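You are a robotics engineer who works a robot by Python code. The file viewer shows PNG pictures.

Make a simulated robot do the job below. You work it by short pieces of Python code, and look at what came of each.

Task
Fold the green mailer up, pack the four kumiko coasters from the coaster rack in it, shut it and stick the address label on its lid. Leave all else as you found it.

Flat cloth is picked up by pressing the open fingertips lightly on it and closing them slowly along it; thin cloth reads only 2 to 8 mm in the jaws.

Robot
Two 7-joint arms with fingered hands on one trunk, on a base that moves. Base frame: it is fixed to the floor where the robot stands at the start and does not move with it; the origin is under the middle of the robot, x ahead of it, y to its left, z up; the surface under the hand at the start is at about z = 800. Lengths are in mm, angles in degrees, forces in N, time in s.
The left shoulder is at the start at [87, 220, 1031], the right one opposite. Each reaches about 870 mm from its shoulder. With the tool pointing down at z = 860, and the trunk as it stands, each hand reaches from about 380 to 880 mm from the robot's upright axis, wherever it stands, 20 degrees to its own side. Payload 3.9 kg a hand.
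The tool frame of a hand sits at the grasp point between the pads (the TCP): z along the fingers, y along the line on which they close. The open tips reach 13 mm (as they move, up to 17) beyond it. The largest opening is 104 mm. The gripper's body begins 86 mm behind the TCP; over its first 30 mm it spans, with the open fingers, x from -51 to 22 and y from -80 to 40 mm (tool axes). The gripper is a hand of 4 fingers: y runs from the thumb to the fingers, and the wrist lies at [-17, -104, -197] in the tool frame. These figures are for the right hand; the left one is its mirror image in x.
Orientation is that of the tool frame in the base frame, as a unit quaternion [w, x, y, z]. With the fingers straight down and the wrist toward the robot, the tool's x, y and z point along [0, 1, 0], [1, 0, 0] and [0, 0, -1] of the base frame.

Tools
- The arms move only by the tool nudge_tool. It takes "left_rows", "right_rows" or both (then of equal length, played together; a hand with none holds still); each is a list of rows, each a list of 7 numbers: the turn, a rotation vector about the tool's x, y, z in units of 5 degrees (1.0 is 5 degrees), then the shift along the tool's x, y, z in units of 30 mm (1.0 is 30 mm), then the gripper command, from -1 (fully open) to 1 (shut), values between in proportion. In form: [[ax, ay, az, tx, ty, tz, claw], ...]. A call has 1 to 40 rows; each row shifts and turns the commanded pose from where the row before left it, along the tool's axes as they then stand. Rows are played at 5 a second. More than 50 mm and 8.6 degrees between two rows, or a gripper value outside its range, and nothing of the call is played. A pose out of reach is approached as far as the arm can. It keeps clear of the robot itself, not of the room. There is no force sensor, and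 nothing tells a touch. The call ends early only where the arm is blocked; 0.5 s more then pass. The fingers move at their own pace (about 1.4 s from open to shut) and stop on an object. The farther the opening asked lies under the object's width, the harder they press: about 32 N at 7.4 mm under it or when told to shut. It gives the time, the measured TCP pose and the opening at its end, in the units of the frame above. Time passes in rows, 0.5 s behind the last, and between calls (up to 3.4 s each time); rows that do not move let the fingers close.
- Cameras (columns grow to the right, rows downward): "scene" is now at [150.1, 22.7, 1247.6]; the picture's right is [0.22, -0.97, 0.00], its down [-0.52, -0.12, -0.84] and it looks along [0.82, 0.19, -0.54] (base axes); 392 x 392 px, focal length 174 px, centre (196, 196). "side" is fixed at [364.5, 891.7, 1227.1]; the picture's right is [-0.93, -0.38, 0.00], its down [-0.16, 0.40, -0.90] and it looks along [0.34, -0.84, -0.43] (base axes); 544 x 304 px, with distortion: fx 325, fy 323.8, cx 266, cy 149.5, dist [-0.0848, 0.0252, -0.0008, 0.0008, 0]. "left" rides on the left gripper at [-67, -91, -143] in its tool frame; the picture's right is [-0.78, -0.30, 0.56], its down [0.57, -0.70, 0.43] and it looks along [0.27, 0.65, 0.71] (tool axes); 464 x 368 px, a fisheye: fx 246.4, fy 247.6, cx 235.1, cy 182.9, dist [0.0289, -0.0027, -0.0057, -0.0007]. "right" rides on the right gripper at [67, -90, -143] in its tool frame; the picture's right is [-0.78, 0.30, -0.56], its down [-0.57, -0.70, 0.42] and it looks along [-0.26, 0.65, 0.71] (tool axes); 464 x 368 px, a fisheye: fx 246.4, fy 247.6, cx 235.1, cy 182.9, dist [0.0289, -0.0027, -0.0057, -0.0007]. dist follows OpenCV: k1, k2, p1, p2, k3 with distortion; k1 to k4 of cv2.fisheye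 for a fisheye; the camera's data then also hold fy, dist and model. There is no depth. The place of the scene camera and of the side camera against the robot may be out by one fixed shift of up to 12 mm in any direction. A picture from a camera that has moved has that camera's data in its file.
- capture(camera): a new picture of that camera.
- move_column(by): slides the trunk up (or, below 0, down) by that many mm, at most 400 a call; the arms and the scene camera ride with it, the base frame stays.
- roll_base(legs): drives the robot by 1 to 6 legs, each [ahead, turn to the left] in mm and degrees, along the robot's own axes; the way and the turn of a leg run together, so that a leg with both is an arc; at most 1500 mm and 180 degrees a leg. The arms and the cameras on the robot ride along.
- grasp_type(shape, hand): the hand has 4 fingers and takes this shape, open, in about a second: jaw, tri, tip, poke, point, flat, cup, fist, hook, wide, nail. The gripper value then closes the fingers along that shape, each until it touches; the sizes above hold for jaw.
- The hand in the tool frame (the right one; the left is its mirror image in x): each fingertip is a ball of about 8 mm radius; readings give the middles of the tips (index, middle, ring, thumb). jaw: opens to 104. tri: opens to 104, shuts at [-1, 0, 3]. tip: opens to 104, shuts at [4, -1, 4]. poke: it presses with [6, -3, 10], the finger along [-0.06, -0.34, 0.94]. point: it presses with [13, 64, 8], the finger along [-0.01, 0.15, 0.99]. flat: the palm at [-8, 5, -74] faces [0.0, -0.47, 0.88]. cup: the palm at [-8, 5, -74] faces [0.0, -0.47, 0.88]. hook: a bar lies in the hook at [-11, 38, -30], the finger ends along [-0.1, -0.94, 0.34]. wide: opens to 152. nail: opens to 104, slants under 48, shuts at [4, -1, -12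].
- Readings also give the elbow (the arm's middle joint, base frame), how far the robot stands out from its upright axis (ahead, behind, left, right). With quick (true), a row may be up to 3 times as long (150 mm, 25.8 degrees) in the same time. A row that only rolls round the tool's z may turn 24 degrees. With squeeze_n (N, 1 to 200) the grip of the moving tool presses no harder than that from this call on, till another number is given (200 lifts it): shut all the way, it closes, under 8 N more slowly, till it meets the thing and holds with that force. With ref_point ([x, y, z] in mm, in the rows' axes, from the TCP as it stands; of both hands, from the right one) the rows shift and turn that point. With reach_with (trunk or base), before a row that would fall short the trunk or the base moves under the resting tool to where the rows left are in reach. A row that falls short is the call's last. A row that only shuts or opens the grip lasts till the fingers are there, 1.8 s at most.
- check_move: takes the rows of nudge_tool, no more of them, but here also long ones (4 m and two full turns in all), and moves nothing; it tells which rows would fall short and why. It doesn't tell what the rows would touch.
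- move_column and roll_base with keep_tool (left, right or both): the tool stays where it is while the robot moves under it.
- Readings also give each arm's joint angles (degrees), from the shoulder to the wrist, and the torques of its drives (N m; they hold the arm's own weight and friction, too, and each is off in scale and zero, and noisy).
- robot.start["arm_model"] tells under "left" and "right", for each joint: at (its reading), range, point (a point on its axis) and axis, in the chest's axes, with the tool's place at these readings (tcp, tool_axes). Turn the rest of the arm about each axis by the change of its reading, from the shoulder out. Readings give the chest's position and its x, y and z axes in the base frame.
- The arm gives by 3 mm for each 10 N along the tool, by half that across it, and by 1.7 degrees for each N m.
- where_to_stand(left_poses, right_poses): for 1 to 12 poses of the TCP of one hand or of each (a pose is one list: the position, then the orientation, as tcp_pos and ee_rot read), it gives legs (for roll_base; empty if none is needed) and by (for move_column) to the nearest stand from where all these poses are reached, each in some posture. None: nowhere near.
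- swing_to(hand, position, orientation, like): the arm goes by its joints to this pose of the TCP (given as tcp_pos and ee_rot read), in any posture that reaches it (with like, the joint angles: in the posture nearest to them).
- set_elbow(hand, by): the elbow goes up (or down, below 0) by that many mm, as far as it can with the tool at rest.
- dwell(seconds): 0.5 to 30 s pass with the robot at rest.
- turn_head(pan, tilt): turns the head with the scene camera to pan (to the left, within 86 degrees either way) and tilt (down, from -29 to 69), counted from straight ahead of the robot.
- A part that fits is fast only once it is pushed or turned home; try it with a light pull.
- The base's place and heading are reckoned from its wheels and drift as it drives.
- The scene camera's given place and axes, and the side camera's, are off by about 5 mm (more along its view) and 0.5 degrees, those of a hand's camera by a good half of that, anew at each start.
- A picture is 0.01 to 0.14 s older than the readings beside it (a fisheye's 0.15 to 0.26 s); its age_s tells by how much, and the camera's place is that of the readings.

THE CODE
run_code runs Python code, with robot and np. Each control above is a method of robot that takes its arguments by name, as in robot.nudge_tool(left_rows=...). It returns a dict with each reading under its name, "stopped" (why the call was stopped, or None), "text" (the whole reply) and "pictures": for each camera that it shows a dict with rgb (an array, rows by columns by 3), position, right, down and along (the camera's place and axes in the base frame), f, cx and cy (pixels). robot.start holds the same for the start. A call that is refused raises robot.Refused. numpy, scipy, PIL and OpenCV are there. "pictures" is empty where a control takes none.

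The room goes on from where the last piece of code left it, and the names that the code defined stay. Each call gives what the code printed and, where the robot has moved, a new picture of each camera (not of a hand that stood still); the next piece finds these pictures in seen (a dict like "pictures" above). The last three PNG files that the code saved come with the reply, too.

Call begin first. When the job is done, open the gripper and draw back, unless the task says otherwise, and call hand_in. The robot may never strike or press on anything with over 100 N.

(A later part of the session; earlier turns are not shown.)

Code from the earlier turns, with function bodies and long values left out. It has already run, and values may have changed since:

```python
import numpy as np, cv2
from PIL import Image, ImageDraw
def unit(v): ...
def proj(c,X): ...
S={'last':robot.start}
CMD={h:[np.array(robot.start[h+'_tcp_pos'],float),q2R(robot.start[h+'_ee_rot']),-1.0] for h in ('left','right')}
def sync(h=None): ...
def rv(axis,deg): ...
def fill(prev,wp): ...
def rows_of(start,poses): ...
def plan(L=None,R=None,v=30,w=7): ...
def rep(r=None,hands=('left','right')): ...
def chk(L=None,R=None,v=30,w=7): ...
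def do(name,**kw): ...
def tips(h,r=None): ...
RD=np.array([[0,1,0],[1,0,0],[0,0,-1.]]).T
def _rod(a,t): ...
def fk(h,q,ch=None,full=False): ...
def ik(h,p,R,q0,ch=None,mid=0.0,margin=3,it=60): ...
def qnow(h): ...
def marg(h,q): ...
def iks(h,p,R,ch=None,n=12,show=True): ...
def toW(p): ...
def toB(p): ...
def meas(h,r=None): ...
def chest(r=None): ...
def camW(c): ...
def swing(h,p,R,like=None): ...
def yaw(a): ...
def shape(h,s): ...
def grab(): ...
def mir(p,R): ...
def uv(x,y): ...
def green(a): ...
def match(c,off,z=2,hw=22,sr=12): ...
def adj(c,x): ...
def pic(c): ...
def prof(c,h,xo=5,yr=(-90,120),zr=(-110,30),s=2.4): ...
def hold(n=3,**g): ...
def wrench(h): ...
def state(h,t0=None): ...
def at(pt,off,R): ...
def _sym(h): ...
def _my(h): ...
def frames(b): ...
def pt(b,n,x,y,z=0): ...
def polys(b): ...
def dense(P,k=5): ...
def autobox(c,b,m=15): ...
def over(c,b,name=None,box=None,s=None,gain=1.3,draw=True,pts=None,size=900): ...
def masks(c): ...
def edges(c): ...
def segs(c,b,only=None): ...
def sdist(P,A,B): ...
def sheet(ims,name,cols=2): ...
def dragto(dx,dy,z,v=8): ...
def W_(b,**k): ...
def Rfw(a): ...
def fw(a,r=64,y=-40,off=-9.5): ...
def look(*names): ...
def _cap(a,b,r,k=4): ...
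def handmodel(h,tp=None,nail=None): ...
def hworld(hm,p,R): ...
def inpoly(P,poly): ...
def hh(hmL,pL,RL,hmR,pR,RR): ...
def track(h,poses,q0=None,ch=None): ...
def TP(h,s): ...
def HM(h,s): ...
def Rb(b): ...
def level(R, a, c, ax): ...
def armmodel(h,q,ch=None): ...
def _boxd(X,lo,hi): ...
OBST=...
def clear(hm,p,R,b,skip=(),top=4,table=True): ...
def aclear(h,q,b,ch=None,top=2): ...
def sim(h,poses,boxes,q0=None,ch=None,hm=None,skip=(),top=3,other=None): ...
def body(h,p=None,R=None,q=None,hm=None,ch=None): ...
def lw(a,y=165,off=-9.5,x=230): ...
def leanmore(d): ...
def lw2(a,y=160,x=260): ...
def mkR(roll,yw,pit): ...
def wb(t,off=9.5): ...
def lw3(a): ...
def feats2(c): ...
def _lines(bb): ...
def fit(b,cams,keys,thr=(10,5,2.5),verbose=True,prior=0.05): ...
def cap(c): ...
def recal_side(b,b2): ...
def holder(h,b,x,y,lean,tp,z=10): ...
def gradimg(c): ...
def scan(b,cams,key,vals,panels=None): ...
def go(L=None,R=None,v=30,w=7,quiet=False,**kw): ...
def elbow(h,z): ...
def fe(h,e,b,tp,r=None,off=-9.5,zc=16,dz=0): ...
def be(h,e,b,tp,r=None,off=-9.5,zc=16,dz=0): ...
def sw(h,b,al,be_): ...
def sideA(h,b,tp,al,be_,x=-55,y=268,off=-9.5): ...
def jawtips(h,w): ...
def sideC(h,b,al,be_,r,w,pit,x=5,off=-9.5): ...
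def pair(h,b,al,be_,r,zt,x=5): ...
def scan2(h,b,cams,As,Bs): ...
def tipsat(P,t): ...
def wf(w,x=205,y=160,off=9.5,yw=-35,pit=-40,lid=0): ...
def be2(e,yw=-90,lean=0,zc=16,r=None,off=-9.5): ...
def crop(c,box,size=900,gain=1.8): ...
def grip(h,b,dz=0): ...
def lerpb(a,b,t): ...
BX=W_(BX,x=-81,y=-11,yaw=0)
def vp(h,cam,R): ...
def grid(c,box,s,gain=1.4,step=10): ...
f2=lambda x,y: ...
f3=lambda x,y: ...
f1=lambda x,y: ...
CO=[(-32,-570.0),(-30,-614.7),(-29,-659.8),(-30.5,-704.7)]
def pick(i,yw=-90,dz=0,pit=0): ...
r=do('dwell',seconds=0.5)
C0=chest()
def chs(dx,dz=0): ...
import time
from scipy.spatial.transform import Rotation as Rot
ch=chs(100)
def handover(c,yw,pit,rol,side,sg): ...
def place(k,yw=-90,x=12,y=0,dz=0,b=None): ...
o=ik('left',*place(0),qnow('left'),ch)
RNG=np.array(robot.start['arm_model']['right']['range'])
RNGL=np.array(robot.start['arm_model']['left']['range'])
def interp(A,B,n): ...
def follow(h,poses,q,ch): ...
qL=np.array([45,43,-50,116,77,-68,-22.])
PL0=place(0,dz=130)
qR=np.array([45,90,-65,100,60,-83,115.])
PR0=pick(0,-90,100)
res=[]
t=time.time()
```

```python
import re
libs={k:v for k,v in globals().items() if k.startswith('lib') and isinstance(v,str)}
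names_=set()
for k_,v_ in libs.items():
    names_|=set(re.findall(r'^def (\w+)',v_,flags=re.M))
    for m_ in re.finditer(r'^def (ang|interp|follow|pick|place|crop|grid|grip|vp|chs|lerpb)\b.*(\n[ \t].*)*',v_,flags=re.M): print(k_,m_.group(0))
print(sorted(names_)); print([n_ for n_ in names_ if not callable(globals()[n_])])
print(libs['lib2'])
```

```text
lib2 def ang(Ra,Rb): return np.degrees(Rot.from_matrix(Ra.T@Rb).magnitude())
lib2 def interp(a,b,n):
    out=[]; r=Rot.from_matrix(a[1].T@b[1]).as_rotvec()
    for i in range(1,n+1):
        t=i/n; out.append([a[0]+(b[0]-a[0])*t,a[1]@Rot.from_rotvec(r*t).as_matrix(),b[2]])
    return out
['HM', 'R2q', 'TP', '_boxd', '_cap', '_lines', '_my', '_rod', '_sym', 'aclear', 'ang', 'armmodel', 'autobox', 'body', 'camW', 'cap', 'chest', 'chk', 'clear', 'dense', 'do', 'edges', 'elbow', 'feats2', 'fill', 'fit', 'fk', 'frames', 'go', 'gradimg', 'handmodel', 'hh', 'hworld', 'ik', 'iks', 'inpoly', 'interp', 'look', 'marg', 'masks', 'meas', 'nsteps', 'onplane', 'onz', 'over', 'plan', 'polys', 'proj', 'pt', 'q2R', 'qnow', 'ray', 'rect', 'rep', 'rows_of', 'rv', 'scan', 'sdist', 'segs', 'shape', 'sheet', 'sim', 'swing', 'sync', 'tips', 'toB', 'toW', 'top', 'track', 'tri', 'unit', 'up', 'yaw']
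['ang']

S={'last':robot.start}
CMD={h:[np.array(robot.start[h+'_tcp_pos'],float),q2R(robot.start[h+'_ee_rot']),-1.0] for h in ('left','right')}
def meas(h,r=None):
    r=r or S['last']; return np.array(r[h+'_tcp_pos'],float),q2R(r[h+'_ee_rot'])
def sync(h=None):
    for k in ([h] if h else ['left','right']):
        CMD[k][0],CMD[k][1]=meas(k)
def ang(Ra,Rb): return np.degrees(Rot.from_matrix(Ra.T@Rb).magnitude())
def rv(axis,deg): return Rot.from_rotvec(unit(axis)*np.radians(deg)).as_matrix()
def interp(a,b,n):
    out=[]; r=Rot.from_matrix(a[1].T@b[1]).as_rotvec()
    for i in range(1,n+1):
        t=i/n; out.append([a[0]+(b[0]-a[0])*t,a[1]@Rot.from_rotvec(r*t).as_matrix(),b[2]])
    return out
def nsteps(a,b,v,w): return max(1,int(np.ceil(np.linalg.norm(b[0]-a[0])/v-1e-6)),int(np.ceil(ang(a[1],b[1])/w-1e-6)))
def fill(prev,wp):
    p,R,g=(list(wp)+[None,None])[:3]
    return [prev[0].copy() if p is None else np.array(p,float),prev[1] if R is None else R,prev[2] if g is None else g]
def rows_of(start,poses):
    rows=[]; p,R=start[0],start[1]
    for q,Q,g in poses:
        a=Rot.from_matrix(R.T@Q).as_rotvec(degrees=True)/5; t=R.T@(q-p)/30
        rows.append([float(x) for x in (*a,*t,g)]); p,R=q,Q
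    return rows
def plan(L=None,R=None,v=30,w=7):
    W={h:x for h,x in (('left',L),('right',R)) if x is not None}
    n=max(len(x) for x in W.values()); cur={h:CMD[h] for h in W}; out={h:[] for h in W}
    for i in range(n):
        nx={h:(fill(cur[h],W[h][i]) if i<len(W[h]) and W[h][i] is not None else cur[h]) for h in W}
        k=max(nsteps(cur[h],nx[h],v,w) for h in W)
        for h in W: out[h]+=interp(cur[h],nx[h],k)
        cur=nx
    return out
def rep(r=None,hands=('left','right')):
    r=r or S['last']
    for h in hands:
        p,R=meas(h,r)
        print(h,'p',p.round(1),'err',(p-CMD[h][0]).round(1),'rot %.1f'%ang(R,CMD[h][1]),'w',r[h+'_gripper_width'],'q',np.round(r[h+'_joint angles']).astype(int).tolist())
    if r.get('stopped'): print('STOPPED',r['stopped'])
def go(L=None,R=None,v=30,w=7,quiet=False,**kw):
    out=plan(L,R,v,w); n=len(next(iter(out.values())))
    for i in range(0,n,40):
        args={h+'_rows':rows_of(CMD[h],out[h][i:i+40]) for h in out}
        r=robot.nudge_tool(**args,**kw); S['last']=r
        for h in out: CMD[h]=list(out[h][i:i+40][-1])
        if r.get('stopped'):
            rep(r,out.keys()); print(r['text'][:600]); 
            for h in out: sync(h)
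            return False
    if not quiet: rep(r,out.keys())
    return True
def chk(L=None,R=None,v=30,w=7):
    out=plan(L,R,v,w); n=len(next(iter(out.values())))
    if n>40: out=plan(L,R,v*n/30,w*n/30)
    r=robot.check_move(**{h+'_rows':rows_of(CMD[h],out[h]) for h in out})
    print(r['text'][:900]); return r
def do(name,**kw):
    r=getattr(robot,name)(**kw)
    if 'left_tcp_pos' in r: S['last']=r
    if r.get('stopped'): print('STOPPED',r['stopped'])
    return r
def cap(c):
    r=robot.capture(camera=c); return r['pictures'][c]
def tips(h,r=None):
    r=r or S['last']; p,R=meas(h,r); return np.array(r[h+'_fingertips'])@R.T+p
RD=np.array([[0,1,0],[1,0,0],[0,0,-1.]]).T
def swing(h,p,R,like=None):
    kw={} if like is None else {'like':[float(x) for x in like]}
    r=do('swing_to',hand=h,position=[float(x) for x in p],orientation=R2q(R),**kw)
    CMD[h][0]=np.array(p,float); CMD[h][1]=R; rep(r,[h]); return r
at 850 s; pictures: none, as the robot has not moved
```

```python
lin2=interp
def ang(Ra,Rb): return np.degrees(Rot.from_matrix(Ra.T@Rb).magnitude())
def interp(a,b,n):
    out=[]; r=Rot.from_matrix(a[1].T@b[1]).as_rotvec()
    for i in range(1,n+1):
        t=i/n; out.append([a[0]+(b[0]-a[0])*t,a[1]@Rot.from_rotvec(r*t).as_matrix(),b[2]])
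    return out
KEEP={n_:globals()[n_] for n_ in names_}
print({n_:f.__code__.co_filename for n_,f in KEEP.items() if f.__code__.co_filename.startswith('code1') and len(f.__code__.co_filename)>6})
def guard():
    bad=[n for n,f in KEEP.items() if globals()[n] is not f]
    for n in bad: globals()[n]=KEEP[n]
    if bad: print('restored',bad)
def search():
  res=[]
  for c in [(-80,-280,150),(-80,-200,190),(-90,-100,200),(-20,-330,150)]:
    for yw in (-90,-60,-30,0,30,60,90):
      for pit in (-35,0,25):
        Rr=None
        for side in (1,-1):
          for sg in (1,-1):
            Lh,Rh=handover(c,yw,pit,0,side,sg)
            if Rr is None:
                n=int(abs(yw+90)//25)+4
                poses=[[PR0[0]+(Rh[0]-PR0[0])*s,yaw(-90+(yw+90)*s)@rv([0,1,0],pit*s)@RD] for s in np.linspace(0,1,n+1)[1:]]
                Rr=follow('right',poses,qR,ch) or False
            if not Rr or Rr[2]<15: continue
            an=ang(Lh[1],PL0[1])
            if an>150: continue
            Lr=follow('left',lin2(PL0,Lh,int(an//25)+3),qL,ch)
            if not Lr: continue
            res.append((min(Rr[1],Lr[1],Rr[2]-10,Lr[2]-10),c,yw,pit,side,sg,Rr[0].round(0),round(Rr[1]),round(Rr[2]),Lr[0].round(0),round(Lr[1]),round(Lr[2]),round(an)))
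  res.sort(key=lambda r:-r[0]); print(len(res))
  for r in res[:22]: print(round(r[0]),*r[1:6],r[6].astype(int).tolist(),r[7],r[8],r[9].astype(int).tolist(),*r[10:])
search()
```

```text
{'interp': 'code138', 'ang': 'code138'}
66
24 (-20, -330, 150) -60 25 -1 -1 [53, 86, -57, 114, 79, -84, 102] 30 82 [57, 1, -53, 69, 98, -44, -129] 24 41 86
16 (-80, -280, 150) 0 25 -1 -1 [52, 91, -57, 128, 81, -72, 53] 16 65 [52, 1, -86, 90, -20, -60, 9] 23 60 65
15 (-80, -280, 150) -30 25 -1 -1 [51, 92, -57, 129, 78, -77, 83] 15 73 [43, 12, -74, 100, 7, -30, -35] 24 30 71
15 (-20, -330, 150) 0 25 -1 -1 [55, 85, -58, 111, 83, -73, 41] 28 66 [59, -8, -83, 69, -16, -50, 11] 15 50 65
14 (-80, -280, 150) -60 25 -1 -1 [51, 92, -56, 130, 79, -84, 113] 14 82 [50, 16, -61, 95, 90, -37, -114] 26 37 86
14 (-80, -200, 190) 60 25 1 1 [62, 79, -55, 128, 93, -78, 3] 14 56 [19, 4, -31, 82, 125, -45, 4] 27 45 125
14 (-80, -280, 150) -90 25 -1 -1 [50, 92, -54, 130, 83, -90, 143] 14 88 [58, -2, -41, 59, 107, -81, -151] 21 59 107
13 (-20, -330, 150) -30 25 -1 -1 [54, 86, -58, 112, 79, -78, 71] 29 74 [52, 3, -72, 81, 17, -23, -40] 26 23 71
13 (-80, -200, 190) 30 25 1 1 [61, 80, -55, 129, 86, -79, 34] 13 64 [47, -4, -26, 40, 131, -82, 4] 19 72 117
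13 (-80, -200, 190) 30 25 -1 -1 [61, 80, -55, 129, 86, -79, 34] 13 64 [68, -1, -91, 94, -6, -97, 28] 18 67 71
12 (-80, -200, 190) 0 25 -1 -1 [60, 81, -55, 130, 82, -83, 64] 12 72 [49, 16, -82, 110, -17, -64, 2] 19 63 65
12 (-80, -200, 190) -30 25 -1 -1 [60, 81, -56, 131, 81, -89, 94] 12 81 [40, 27, -69, 118, 16, -34, -41] 19 34 71
12 (-80, -280, 150) 60 25 1 1 [54, 89, -56, 127, 94, -70, -9] 17 50 [27, -11, -28, 58, 127, -50, -11] 12 50 125
12 (-80, -200, 190) -60 25 -1 -1 [60, 82, -56, 132, 83, -95, 124] 12 86 [45, 28, -53, 110, 92, -44, -112] 23 44 86
12 (-20, -330, 150) 60 0 1 1 [50, 99, -57, 112, 124, -48, -46] 20 28 [47, -11, -33, 49, 111, -39, -1] 12 39 104
12 (-80, -200, 190) -90 25 -1 1 [60, 81, -54, 132, 88, -100, 154] 12 91 [7, -1, -49, 114, 1, -48, 78] 22 48 107
12 (-80, -200, 190) -90 25 -1 -1 [60, 81, -54, 132, 88, -100, 154] 12 91 [52, 12, -40, 80, 112, -84, -143] 27 61 107
12 (-80, -200, 190) 90 25 1 1 [62, 78, -55, 128, 99, -80, -27] 16 49 [-3, -4, -33, 99, 118, -22, -13] 19 22 135
11 (-80, -280, 150) -90 25 -1 1 [50, 92, -54, 130, 83, -90, 143] 14 88 [7, -12, -53, 95, -9, -38, 82] 11 38 107
11 (-90, -100, 200) -60 25 -1 1 [70, 66, -60, 131, 84, -101, 138] 11 88 [-22, -10, -55, 122, -43, -46, 92] 13 46 130
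11 (-90, -100, 200) -60 25 -1 -1 [70, 66, -60, 131, 84, -101, 138] 11 88 [34, 41, -41, 122, 101, -51, -118] 18 49 86
11 (-20, -330, 150) 0 0 -1 -1 [43, 104, -62, 132, 53, -43, 64] 12 43 [54, -12, -88, 54, -53, -49, 26] 11 49 90
at 850 s; pictures: none, as the robot has not moved
```

```python
OBST['rack']=((-92,-725,0),(25,-550,20))
for i_ in range(4): OBST['co%d'%i_]=((CO[i_][0]-45,CO[i_][1]-4.5,4),(CO[i_][0]+45,CO[i_][1]+4.5,95))
hmRc=handmodel('right',jawtips('right',8)); hmLo=handmodel('left',jawtips('left',104))
def test(c,yw,pit,side,sg):
    Lh,Rh=handover(c,yw,pit,0,side,sg); print('==',c,yw,pit,side,sg,Lh[0].round(0),Rh[0].round(0))
    poses=[[PR0[0]+(Rh[0]-PR0[0])*s,yaw(-90+(yw+90)*s)@rv([0,1,0],pit*s)@RD] for s in np.linspace(0,1,5)]
    tr=sim('right',poses,BX,qR,ch,hmRc,top=2)
    oth=body('right',Rh[0],Rh[1],tr[-1][0],hmRc,ch)
    La=[Lh[0]-Lh[1][:,2]*50,Lh[1]]
    sim('left',[PL0]+lin2(PL0,La,4)+[Lh],BX,qL,ch,hmLo,top=2,other=oth)
test((-80,-280,170),0,25,-1,-1)
test((-60,-290,170),-15,30,-1,-1)
test((-40,-310,170),-60,25,-1,-1)
```

```text
== (-80, -280, 170) 0 25 -1 -1 [ -86. -280.  167.] [ -67. -272.  198.]
  [53, 96, -70, 102, 61, -84, 117] m30  [('wr-cardC', 175), ('wr-cardB', 195)] [('t0-co0', 74), ('t1-co0', 74)] 
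  [49, 104, -65, 117, 64, -73, 104] m27  [('wr-cardC', 216), ('wr-cardB', 234)] [('t2-co0', 92), ('f2-co0', 93)] 
  [46, 106, -60, 124, 70, -66, 87] m19  [('wr-cardC', 236), ('fore-WR', 238)] [('f0-cardB', 108), ('f0-cardA', 117)] 
  [44, 102, -51, 128, 78, -68, 68] m16  [('fore-T', 231), ('fore-WR', 232)] [('f0-cardB', 113), ('f1-cardB', 117)] 
  [49, 91, -50, 128, 83, -76, 52] m16  [('wr-T', 192), ('fore-T', 198)] [('f0-WR', 72), ('palm-WR', 85)] 
  [48, 46, -52, 117, 80, -66, -20] m26  [('wr-T', 35), ('wr-lid', 75)] [('t2-lid', 38), ('f2-lid', 39)] ('f2', 'f0', 169)
  [51, 39, -62, 124, 52, -62, -7] m19  [('wr-T', 102), ('wr-lid', 131)] [('t2-WR', 56), ('t0-OR', 57)] ('f2', 't0', 104)
  [53, 28, -72, 123, 25, -65, 2] m21  [('fore2-OL', 162), ('fore2-SL', 163)] [('t2-WR', 79), ('t3-SR', 82)] ('f2', 'th', 43)
  [56, 15, -81, 114, 2, -69, 7] m30  [('fore2-OL', 134), ('fore2-F', 135)] [('t3-OR', 88), ('t3-SR', 88)] ('t2', 't3', -1)
  [61, 1, -89, 99, -13, -72, 13] m24  [('elbow-OL', 132), ('fore2-F', 132)] [('t3-OR', 130), ('t3-SR', 130)] ('t3', 't3', 58)
  [61, 3, -89, 93, -14, -63, 14] m26  [('fore-F', 119), ('fore2-F', 120)] [('t3-WR', 90), ('th-WR', 99)] ('t2', 't2', 25)
== (-60, -290, 170) -15 30 -1 -1 [ -66. -288.  168.] [ -43. -286.  197.]
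  [53, 96, -70, 102, 61, -84, 117] m30  [('wr-cardC', 175), ('wr-cardB', 195)] [('t0-co0', 74), ('t1-co0', 74)] 
  [51, 102, -66, 114, 66, -76, 106] m30  [('wr-cardC', 207), ('wr-cardB', 227)] [('t2-co0', 91), ('t1-co0', 91)] 
  [51, 102, -62, 119, 73, -71, 91] m24  [('wr-cardC', 218), ('fore-WR', 230)] [('f0-cardB', 98), ('t0-cardA', 109)] 
  [54, 97, -60, 121, 81, -73, 75] m23  [('wr-cardC', 211), ('fore-T', 218)] [('f0-cardB', 93), ('f1-cardB', 104)] 
  [64, 89, -65, 119, 88, -78, 62] m24  [('fore-T', 179), ('wr-T', 187)] [('f0-WR', 91), ('t0-WR', 95)] 
  [48, 46, -52, 117, 80, -66, -20] m26  [('wr-T', 35), ('wr-lid', 75)] [('t2-lid', 38), ('f2-lid', 39)] ('f2', 't0', 187)
  [51, 40, -60, 122, 59, -60, -14] m21  [('wr-T', 85), ('wr-lid', 117)] [('t2-WR', 54), ('t2-lid', 56)] ('f2', 'th', 122)
  [52, 31, -68, 121, 37, -58, -9] m22  [('wr-T', 133), ('wr-lid', 155)] [('t2-WR', 75), ('f2-WR', 81)] ('f2', 't3', 60)
  [54, 20, -75, 115, 16, -56, -7] m28  [('fore2-OL', 140), ('fore2-SL', 142)] [('t3-WR', 89), ('t3-OR', 90)] ('t2', 't3', 18)
  [56, 10, -81, 105, -2, -52, -5] m33  [('fore2-OL', 125), ('fore2-F', 125)] [('t3-WR', 100), ('th-WR', 108)] ('t3', 't3', 58)
  [57, 9, -81, 95, -2, -44, -4] m31  [('fore-F', 113), ('fore-OR', 113)] [('t3-WR', 64), ('th-WR', 71)] ('t2', 't2', 25)
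== (-40, -310, 170) -60 25 -1 -1 [ -43. -305.  167.] [ -27. -317.  198.]
  [53, 96, -70, 102, 61, -84, 117] m30  [('wr-cardC', 175), ('wr-cardB', 195)] [('t0-co0', 74), ('t1-co0', 74)] 
  [56, 98, -70, 110, 67, -82, 115] m32  [('wr-cardC', 191), ('wr-cardB', 215)] [('t1-co0', 88), ('t0-co0', 89)] 
  [59, 98, -71, 116, 72, -81, 112] m28  [('wr-cardC', 200), ('fore-WR', 215)] [('f0-cardB', 105), ('t0-cardA', 107)] 
  [64, 96, -72, 119, 78, -81, 109] m24  [('wr-cardC', 203), ('fore-T', 208)] [('f0-cardB', 100), ('t0-cardA', 109)] 
  [70, 92, -75, 120, 84, -80, 106] m23  [('fore-T', 187), ('wr-T', 198)] [('f0-cardB', 99), ('palm-cardB', 111)] 
  [48, 46, -52, 117, 80, -66, -20] m26  [('wr-T', 35), ('wr-lid', 75)] [('t2-lid', 38), ('f2-lid', 39)] ('f2', 't3', 213)
  [49, 41, -55, 118, 74, -57, -34] m26  [('wr-T', 48), ('wr-lid', 82)] [('t3-lid', 55), ('t2-WR', 56)] ('f2', 't3', 151)
  [49, 34, -57, 115, 72, -48, -53] m28  [('wr-T', 52), ('wr-lid', 78)] [('t3-lid', 39), ('th-lid', 45)] ('t2', 't3', 96)
  [51, 27, -59, 108, 78, -41, -78] m35  [('wr-T', 44), ('wr-lid', 61)] [('t3-WR', 26), ('th-WR', 33)] ('t2', 't3', 61)
  [52, 17, -56, 97, 90, -42, -112] m39  [('wr-T', 26), ('wr-lid', 36)] [('wrist-T', 37), ('th-WR', 45)] ('t3', 't3', 58)
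  [55, 7, -55, 82, 93, -43, -120] m30  [('wr-T', 1), ('wr-lid', 5)] [('wrist-T', 12), ('wrist-lid', 19)] ('t2', 't2', 25)
at 850 s; pictures: none, as the robot has not moved
```

```python
guard()
go(R=[[[-190,-720,170],yaw(-15)@rv([0,1,0],-10)@RD,-1],[[-140,-600,210],yaw(-20)@rv([0,1,0],10)@RD,-1]],v=22,w=5)
r=do('roll_base',legs=[[100,0]],keep_tool='both'); print(r['text'][:300]); sync(); rep(); print(chest()[0])
gw=lambda w:1-2*w/104
P=pick(0,-90,110)
chk(R=[P+[gw(24)]])
```

```text
right p [-140.1 -601.2  210.3] err [-0.1 -1.2  0.3] rot 0.2 w 96.9 q [-7, 92, 4, 93, 82, -62, 24]
time_s: 858.3
left_tcp_pos: [411.5, 367.8, 989.6]
left_ee_rot: [0.002, 0.95, 0.311, 0.001]
left_gripper_width: 102.8
left_shape: jaw
left_fingertips: [[-11.6, 54.6, 4.1], [11.5, 59.9, 3.9], [34.6, 59.7, -0.2], [-0.4, -60.4, 1.0]]
left_joint angles: [5.5, 68.8, -5.8, 138.7, 85.3, -69.6, -15.6]
left_j
left p [-117.2  193.9  189.6] err [0. 0. 0.] rot 0.0 w 102.8 q [6, 69, -6, 139, 85, -70, -16]
right p [-140.6 -602.   210.3] err [0. 0. 0.] rot 0.0 w 96.9 q [-37, 75, 39, 108, 74, -71, 20]
[-545.72203157    4.54925481  414.        ]
every row is in reach
right fingertips at the last pose, as now bent (base frame): [[679.0, -417.0, 987.0], [656.0, -422.0, 986.0], [633.0, -427.0, 989.0], [643.0, -303.0, 990.0]]
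at 859 s; pictures: scene, right, side
```

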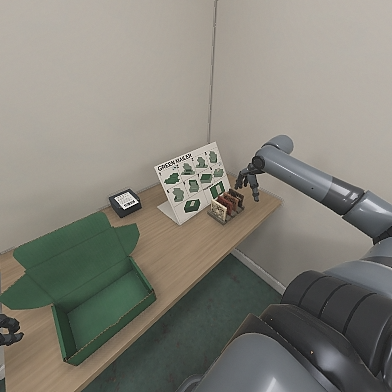

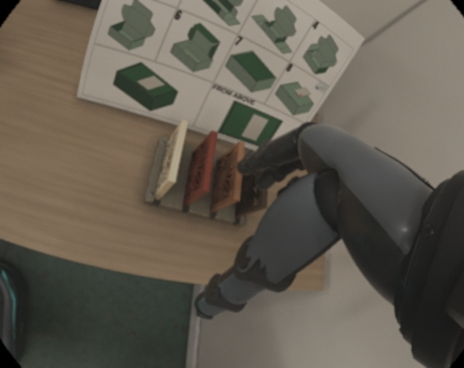

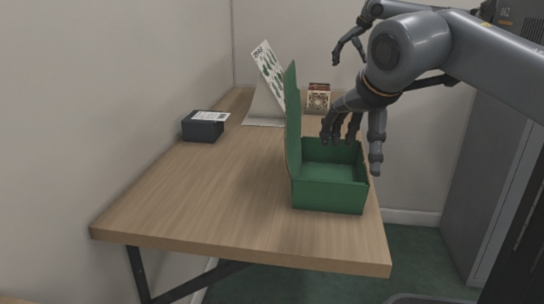

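```python
c4=cap('right')
go(R=[P+[gw(24)]],v=20,w=7)
c5=cap('right')
def cobox(c,R):
    s=np.array([[x,y,z] for x in(-45,45) for y in(-45,45) for z in(-4.5,4.5)])@R.T+c
    E=[(0,1),(2,3),(4,5),(6,7),(0,2),(1,3),(4,6),(5,7),(0,4),(1,5),(2,6),(3,7)]
    return [(s[a],s[b]) for a,b in E]
RUP=np.array([[1,0,0],[0,0,1],[0,-1,0.]]).T
def rackseg(idx=range(4)): return sum([cobox(np.array([*CO[i],49.5]),RUP) for i in idx],[])
def show(c,segs_,size=900,gain=1.4,pad=25,draw=True,box=None):
    A=np.vstack([proj(c,np.array(s)) for s in segs_]); H,Wd=c['rgb'].shape[:2]
    lo=A.min(0)-pad; hi=A.max(0)+pad; m=(lo+hi)/2; d=(hi-lo).max()/2
    x0,y0,x1,y1=box or (int(max(0,m[0]-d)),int(max(0,m[1]-d)),int(min(Wd,m[0]+d)),int(min(H,m[1]+d)))
    im=crop(c,(x0,y0,x1,y1),size,gain); s=size/max(x1-x0,y1-y0); D=ImageDraw.Draw(im)
    if draw:
        for a,b in segs_:
            Q=proj(c,np.linspace(a,b,6)); D.line([tuple((q-[x0,y0])*s) for q in Q],fill=(0,255,255))
    return im
sheet([show(c4,rackseg()),show(c5,rackseg())],'a.png',2)
```

```text
right p [ -25.  -568.2  190.9] err [-1.   1.8  0.4] rot 0.5 w 24.7 q [21, 82, -25, 99, 48, -98, 107]
at 864 s; pictures: scene, right, side, a.png
```

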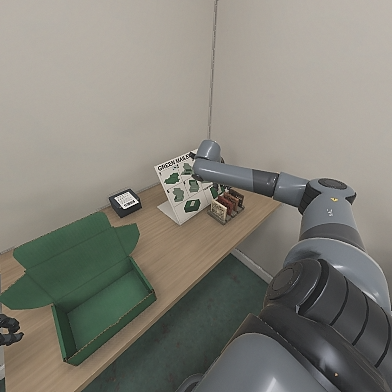

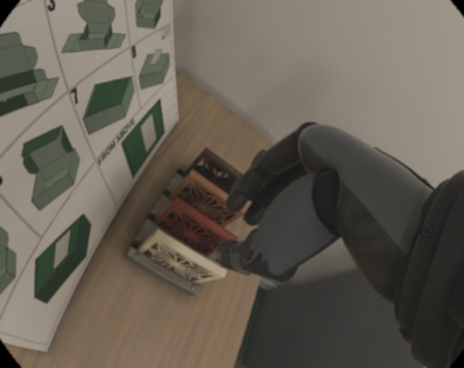

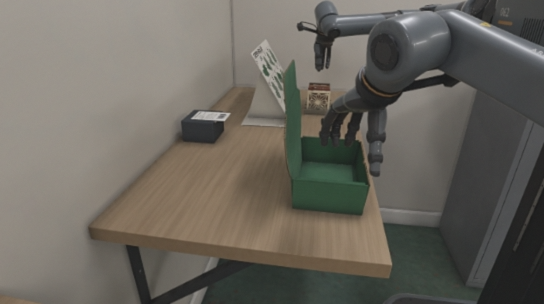

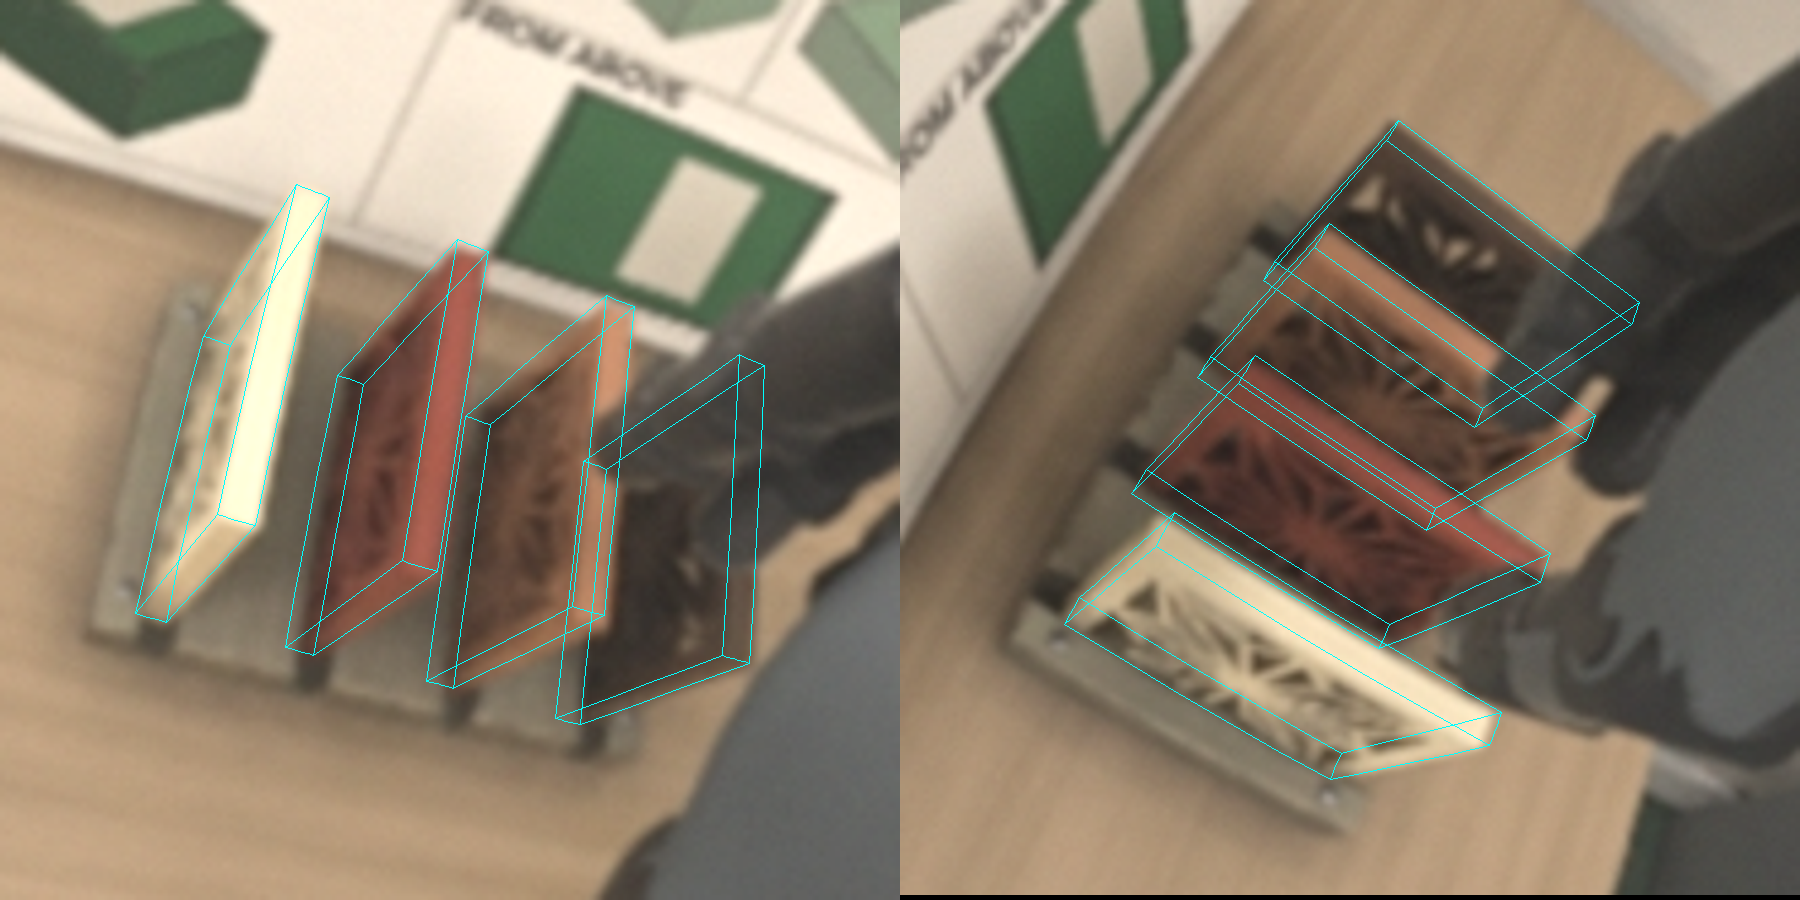

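```python
def take(i):
    go(R=[pick(i,-90,30)+[gw(24)]],v=20,quiet=True)
    go(R=[pick(i,-90,0)+[gw(24)]],v=8)
    hold(4,right=1.0,squeeze_n=14)
    pg,Rg=meas('right'); print('grip pose err',(pg-CMD['right'][0]).round(1))
    go(R=[pick(i,-90,24)+[1]],v=6,quiet=True)
    go(R=[pick(i,-90,110)+[1]],v=18)
    print(S['last']['right_fingertips'])
    return cap('right')
c6=take(0)
def inhand(h,off,Rc=np.eye(3)):
    p,R=meas(h); return p+R@np.array(off,float),R@Rc
RCR=np.array([[1,0,0],[0,0,1],[0,-1,0.]]).T
sheet([show(c6,cobox(*inhand('right',[-8,0,31],RCR))),show(c6,rackseg([1,2,3]))],'a.png',2)
```

```text
right p [ -26.4 -567.3   81.2] err [-2.4  2.7  0.7] rot 0.2 w 24.7 q [18, 74, -34, 92, 39, -88, 112]
right w 4.3 [[6.6, 7.7, 3.9], [-10.6, 8.0, 4.4], [-30.7, 8.4, 1.4], [-0.3, -13.0, 2.9]]
grip pose err [-2.5  2.8  1.1]
right p [ -24.6 -568.6  189.5] err [-0.6  1.4 -1. ] rot 0.1 w 4.6 q [21, 82, -26, 99, 48, -97, 108]
[[6.6, 7.7, 3.9], [-10.9, 6.4, 4.2], [-29.0, 6.5, 0.3], [1.0, -11.5, 3.2]]
at 871 s; pictures: scene, right, side, a.png
```

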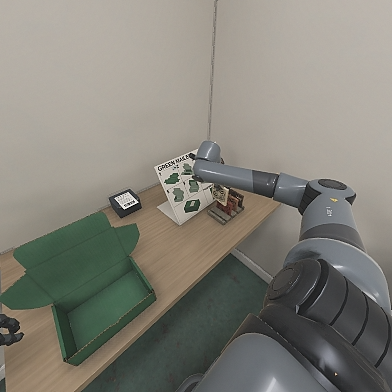

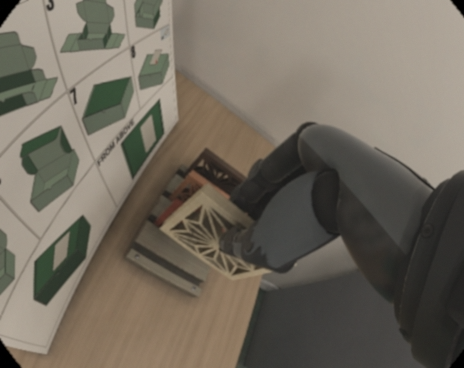

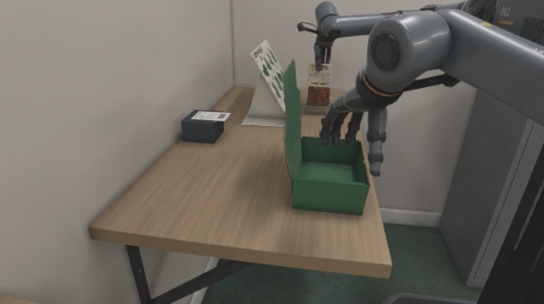

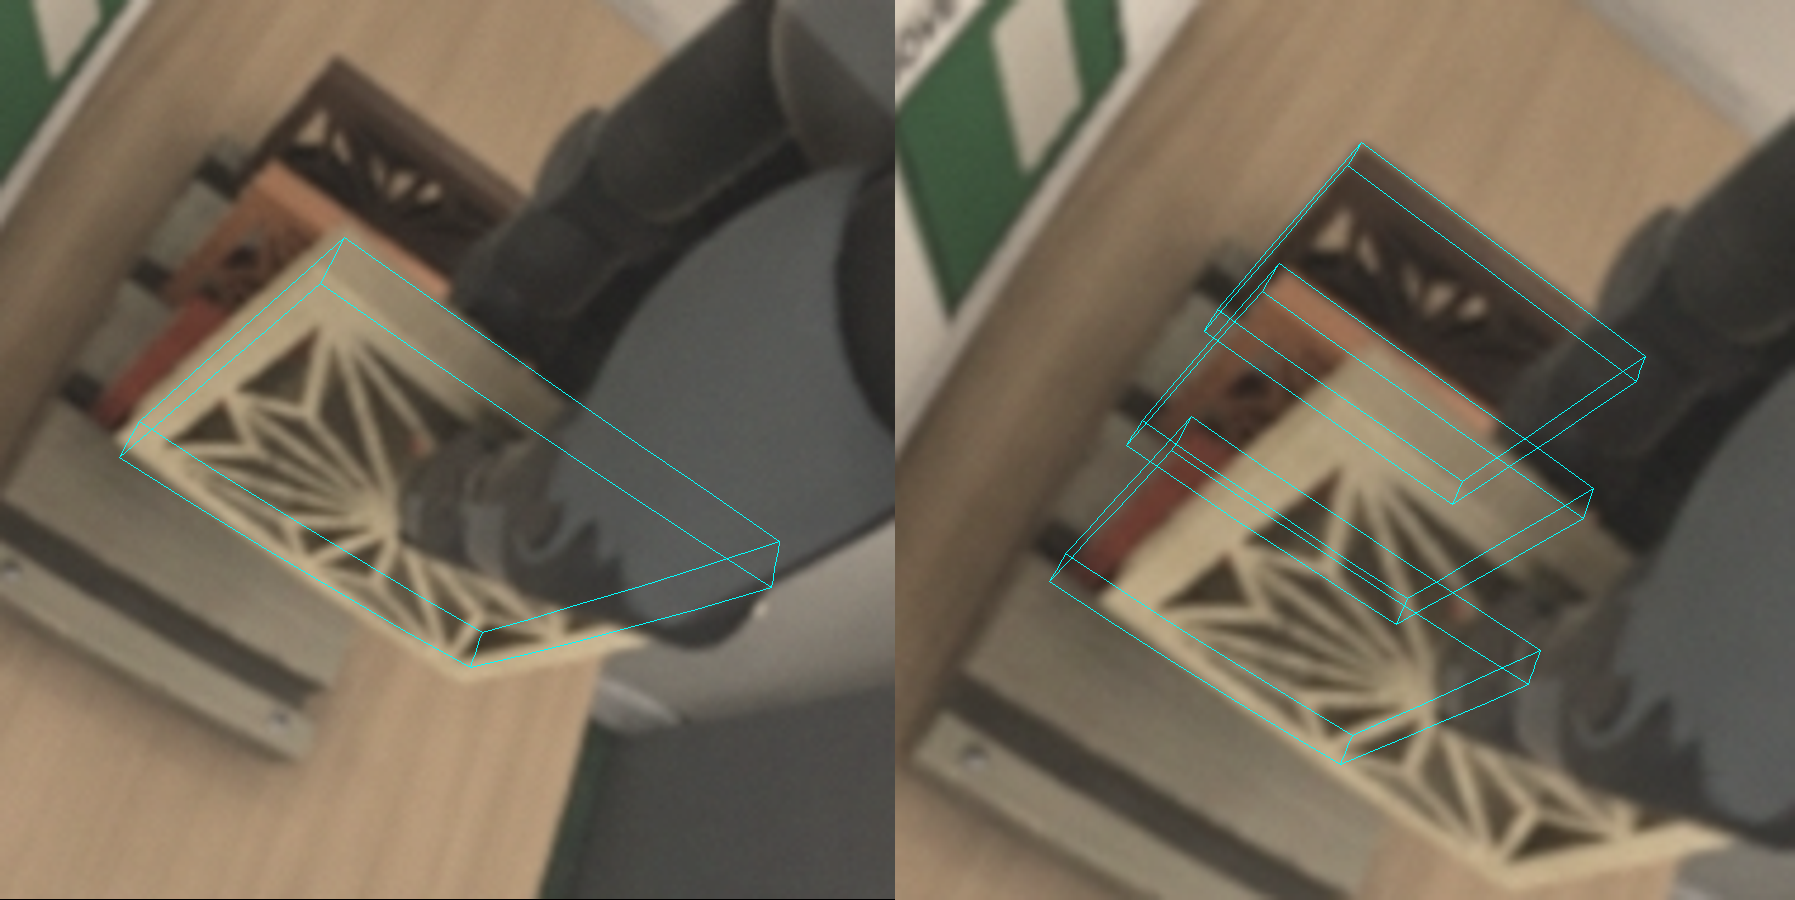

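```python
Lh,Rh=handover((-70,-285,170),0,25,0,-1,-1)
La=[Lh[0]-Lh[1][:,2]*55,Lh[1]]
PLw=[np.array([-95,-30,165.]),yaw(-85)@RD]
Lmid=lin2(PLw,La,2)[0]; Lmid[0]=Lmid[0]+[0,0,0]
sim('left',[PLw]+lin2(PLw,La,4),BX,hm=hmLo,top=2)
chk(L=[PLw+[-1],La+[-1]])
go(L=[PLw+[-1]],v=25); go(L=[La+[-1]],v=20,w=6)
def toHO(i):
    P0=pick(i,-90,110)
    return [[P0[0]+(Rh[0]-P0[0])*s+[15*np.sin(np.pi*s),0,0],yaw(-90+90*min(1,s*1.15))@rv([0,1,0],25*s)@RD,1] for s in (0.25,0.5,0.75,0.87,1)]
go(R=toHO(0),v=20,w=6)
do('turn_head',pan=-20,tilt=40)
cs=look()
sheet([show(c,cobox(*inhand('right',[-8,0,31],RCR)),700,pad=p_) for c,p_ in zip(cs,(30,25,15,12))],'a.png',2)
```

```text
[48, 44, -52, 122, 73, -67, -9] m21  [('wr-T', 71), ('wr-lid', 112)] [('t2-lid', 56), ('f2-lid', 57)] 
  [51, 36, -62, 126, 47, -66, 1] m18  [('wr-T', 129), ('wr-lid', 159)] [('t2-WR', 69), ('f2-WR', 72)] 
  [55, 25, -73, 122, 23, -67, 7] m22  [('fore2-OL', 167), ('fore2-SL', 168)] [('t2-WR', 88), ('t3-SR', 89)] 
  [59, 13, -83, 112, 3, -69, 12] m32  [('fore2-OL', 145), ('fore2-F', 146)] [('t3-OR', 97), ('t3-SR', 97)] 
  [65, 1, -90, 97, -11, -71, 16] m23  [('fore2-F', 142), ('elbow-OL', 146)] [('t3-WR', 133), ('t3-OR', 135)] 
every row is in reach
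left fingertips at the last pose, as now bent (base frame): [[508.0, -158.0, 977.0], [519.0, -161.0, 998.0], [525.0, -160.0, 1021.0], [488.0, -45.0, 989.0]]
left p [-96.6 -32.3 163.3] err [-1.6 -2.3 -1.7] rot 0.4 w 102.8 q [42, 39, -46, 122, 69, -74, -10]
left p [-126.  -284.5  190.1] err [ 0.   0.5 -0.5] rot 0.1 w 102.8 q [57, 0, -87, 97, -15, -70, 9]
right p [ -56.8 -277.2  200.5] err [ 0.1 -0.2  2.4] rot 0.2 w 4.6 q [30, 76, -26, 124, 75, -90, 48]
at 883 s; pictures: scene, right, left, side, a.png
```

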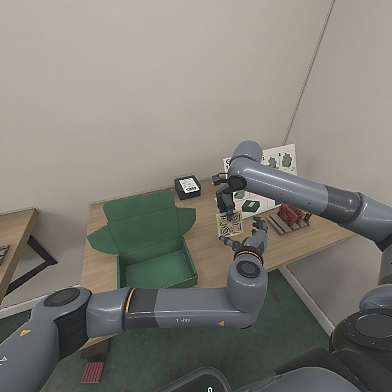

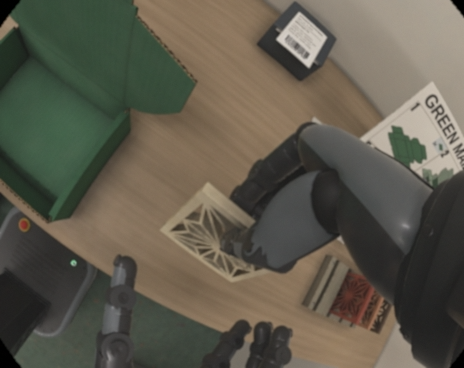

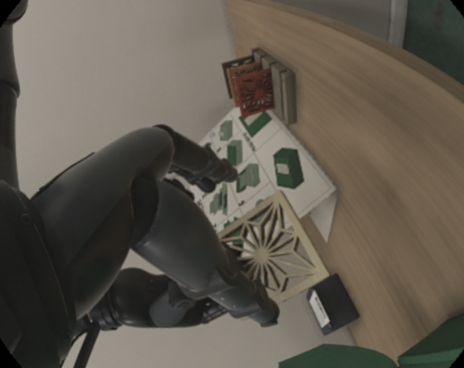

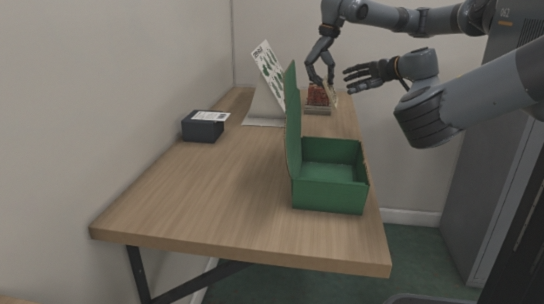

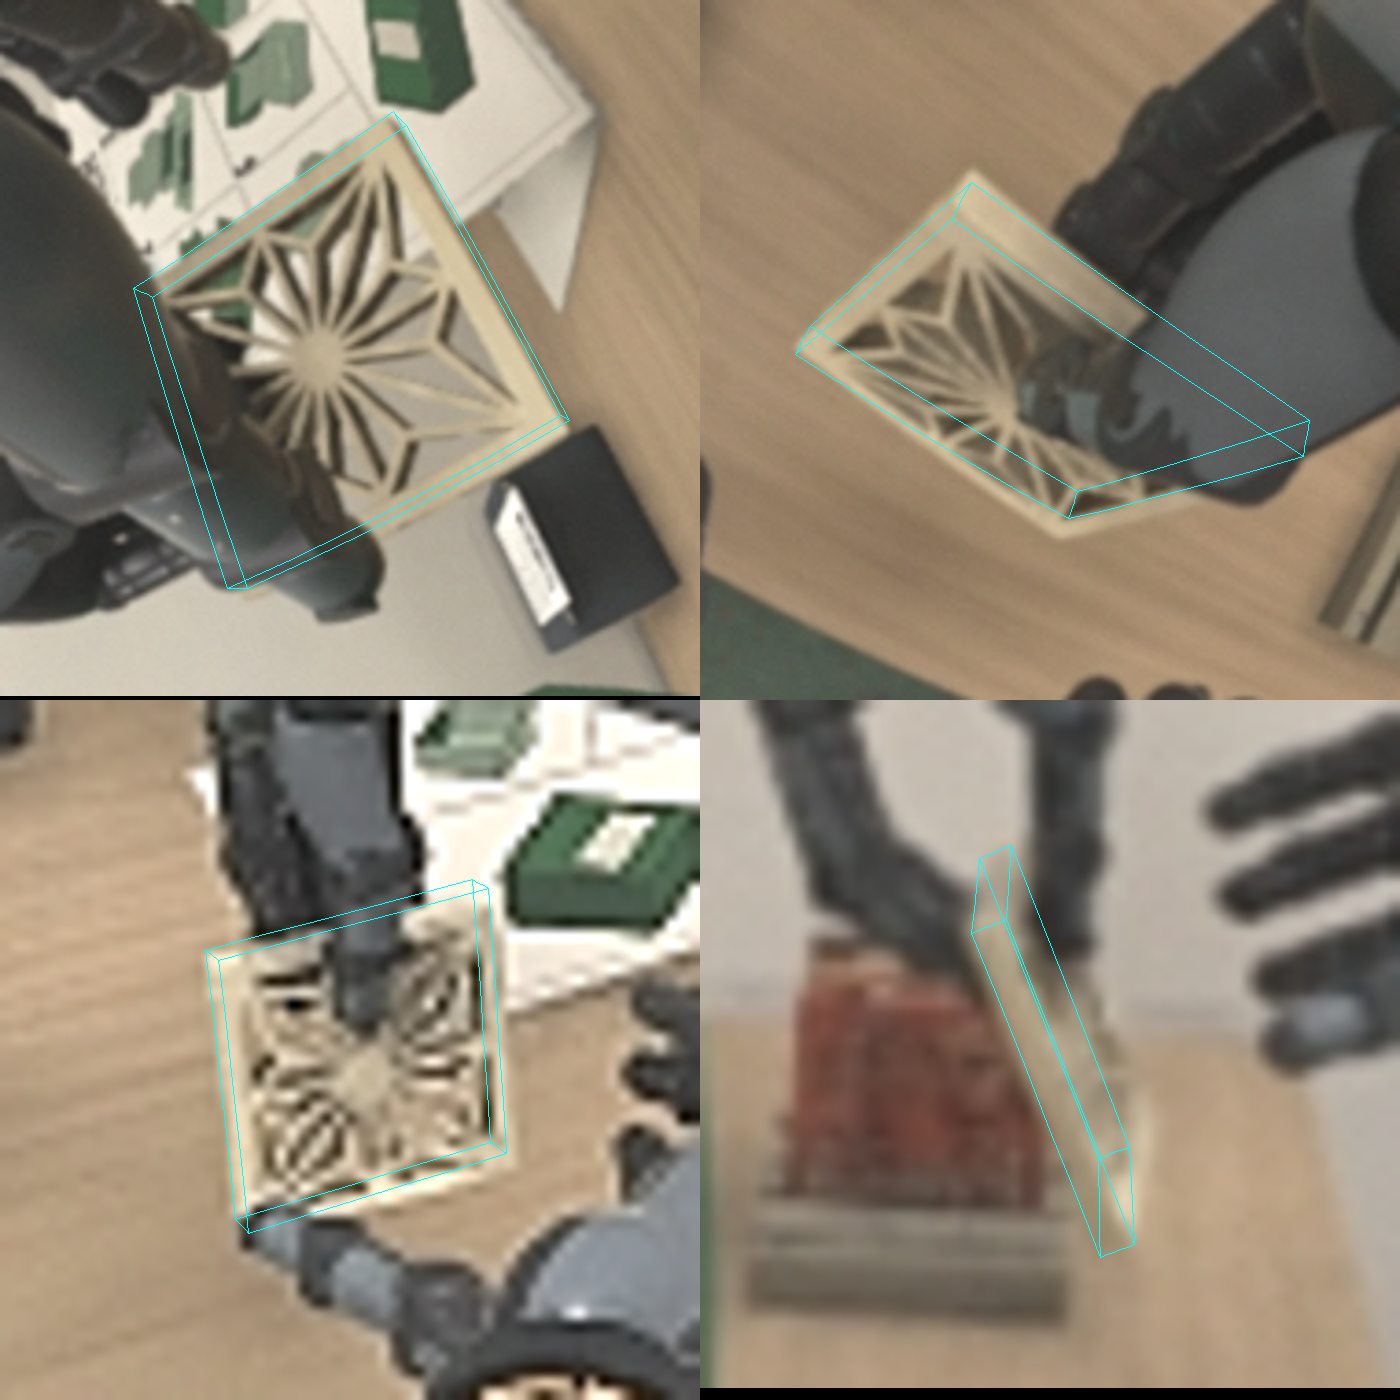

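```python
from scipy.spatial import ConvexHull
from scipy.optimize import minimize
from scipy.ndimage import map_coordinates, gaussian_filter
CORN=np.array([[x,y,z] for x in(-45,45) for y in(-45,45) for z in(-4.5,4.5)])
def cofit(c0,R0,cams,wts=None,sp=4.,sr=6.,corn=CORN):
    wts=wts or [1]*len(cams); x=np.zeros(6)
    for sig in (1.8,1.0):
        G=[]
        for c in cams:
            I=np.log(c['rgb'].astype(float)+25)
            G.append(([gaussian_filter(I[...,k],sig,order=(0,1)) for k in range(3)],[gaussian_filter(I[...,k],sig,order=(1,0)) for k in range(3)]))
        def cost(x):
            R=R0@Rot.from_rotvec(x[3:],degrees=True).as_matrix(); X=corn@R.T+c0+R0@x[:3]; s=0
            for c,g,w in zip(cams,G,wts):
                Vw=X-c['position']; al=Vw.mean(0); al/=np.linalg.norm(al); u=unit(np.cross(al,[0.3,0.2,0.9])); v=np.cross(al,u)
                hv=ConvexHull(np.c_[Vw@u/(Vw@al),Vw@v/(Vw@al)]).vertices; a=X[hv]; b=X[np.roll(hv,-1)]
                t=np.linspace(0.04,0.96,16)[None,:,None]; Pp=a[:,None]+(b-a)[:,None]*t
                A=proj(c,Pp.reshape(-1,3)).reshape(len(hv),16,2); d=np.gradient(A,axis=1); L=np.linalg.norm(d,axis=-1); n=np.stack([-d[...,1],d[...,0]],-1)/L[...,None]
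                co=[A[...,1].ravel()-0.5,A[...,0].ravel()-0.5]; n=n.reshape(-1,2)
                e=np.sqrt(sum((map_coordinates(g[0][k],co,order=1)*n[:,0]+map_coordinates(g[1][k],co,order=1)*n[:,1])**2 for k in range(3)))*sig
                s+=w*(np.tanh(e/0.15)*L.ravel()).sum()/L.sum()
            return -s+0.012*((x[:3]/sp)**2).sum()+0.012*((x[3:]/sr)**2).sum()
        best=None
        for st in ([x] if sig<1.5 else [x]+[x+np.random.RandomState(k).randn(6)*[2,2,2,3,3,2] for k in range(3)]):
            o=minimize(cost,st,method='Nelder-Mead',options={'initial_simplex':np.vstack([st,st+np.eye(6)*1.5]),'xatol':0.1,'fatol':1e-4,'maxfev':500})
            if best is None or o.fun<best.fun: best=o
        x=best.x
    print('cofit',x.round(1),round(best.fun,2))
    return c0+R0@x[:3],R0@Rot.from_rotvec(x[3:],degrees=True).as_matrix()
cc,Rc=cofit(*inhand('right',[-8,0,31],RCR),cs[:3],[1,1,0.4])
sheet([show(c,cobox(cc,Rc),700,pad=p_) for c,p_ in zip(cs,(30,25,15,12))],'a.png',2)
```

```text
cofit [ 1.3 -1.7  0.5 -1.1  1.8 -0.5] -1.34
at 883 s; pictures: a.png
```

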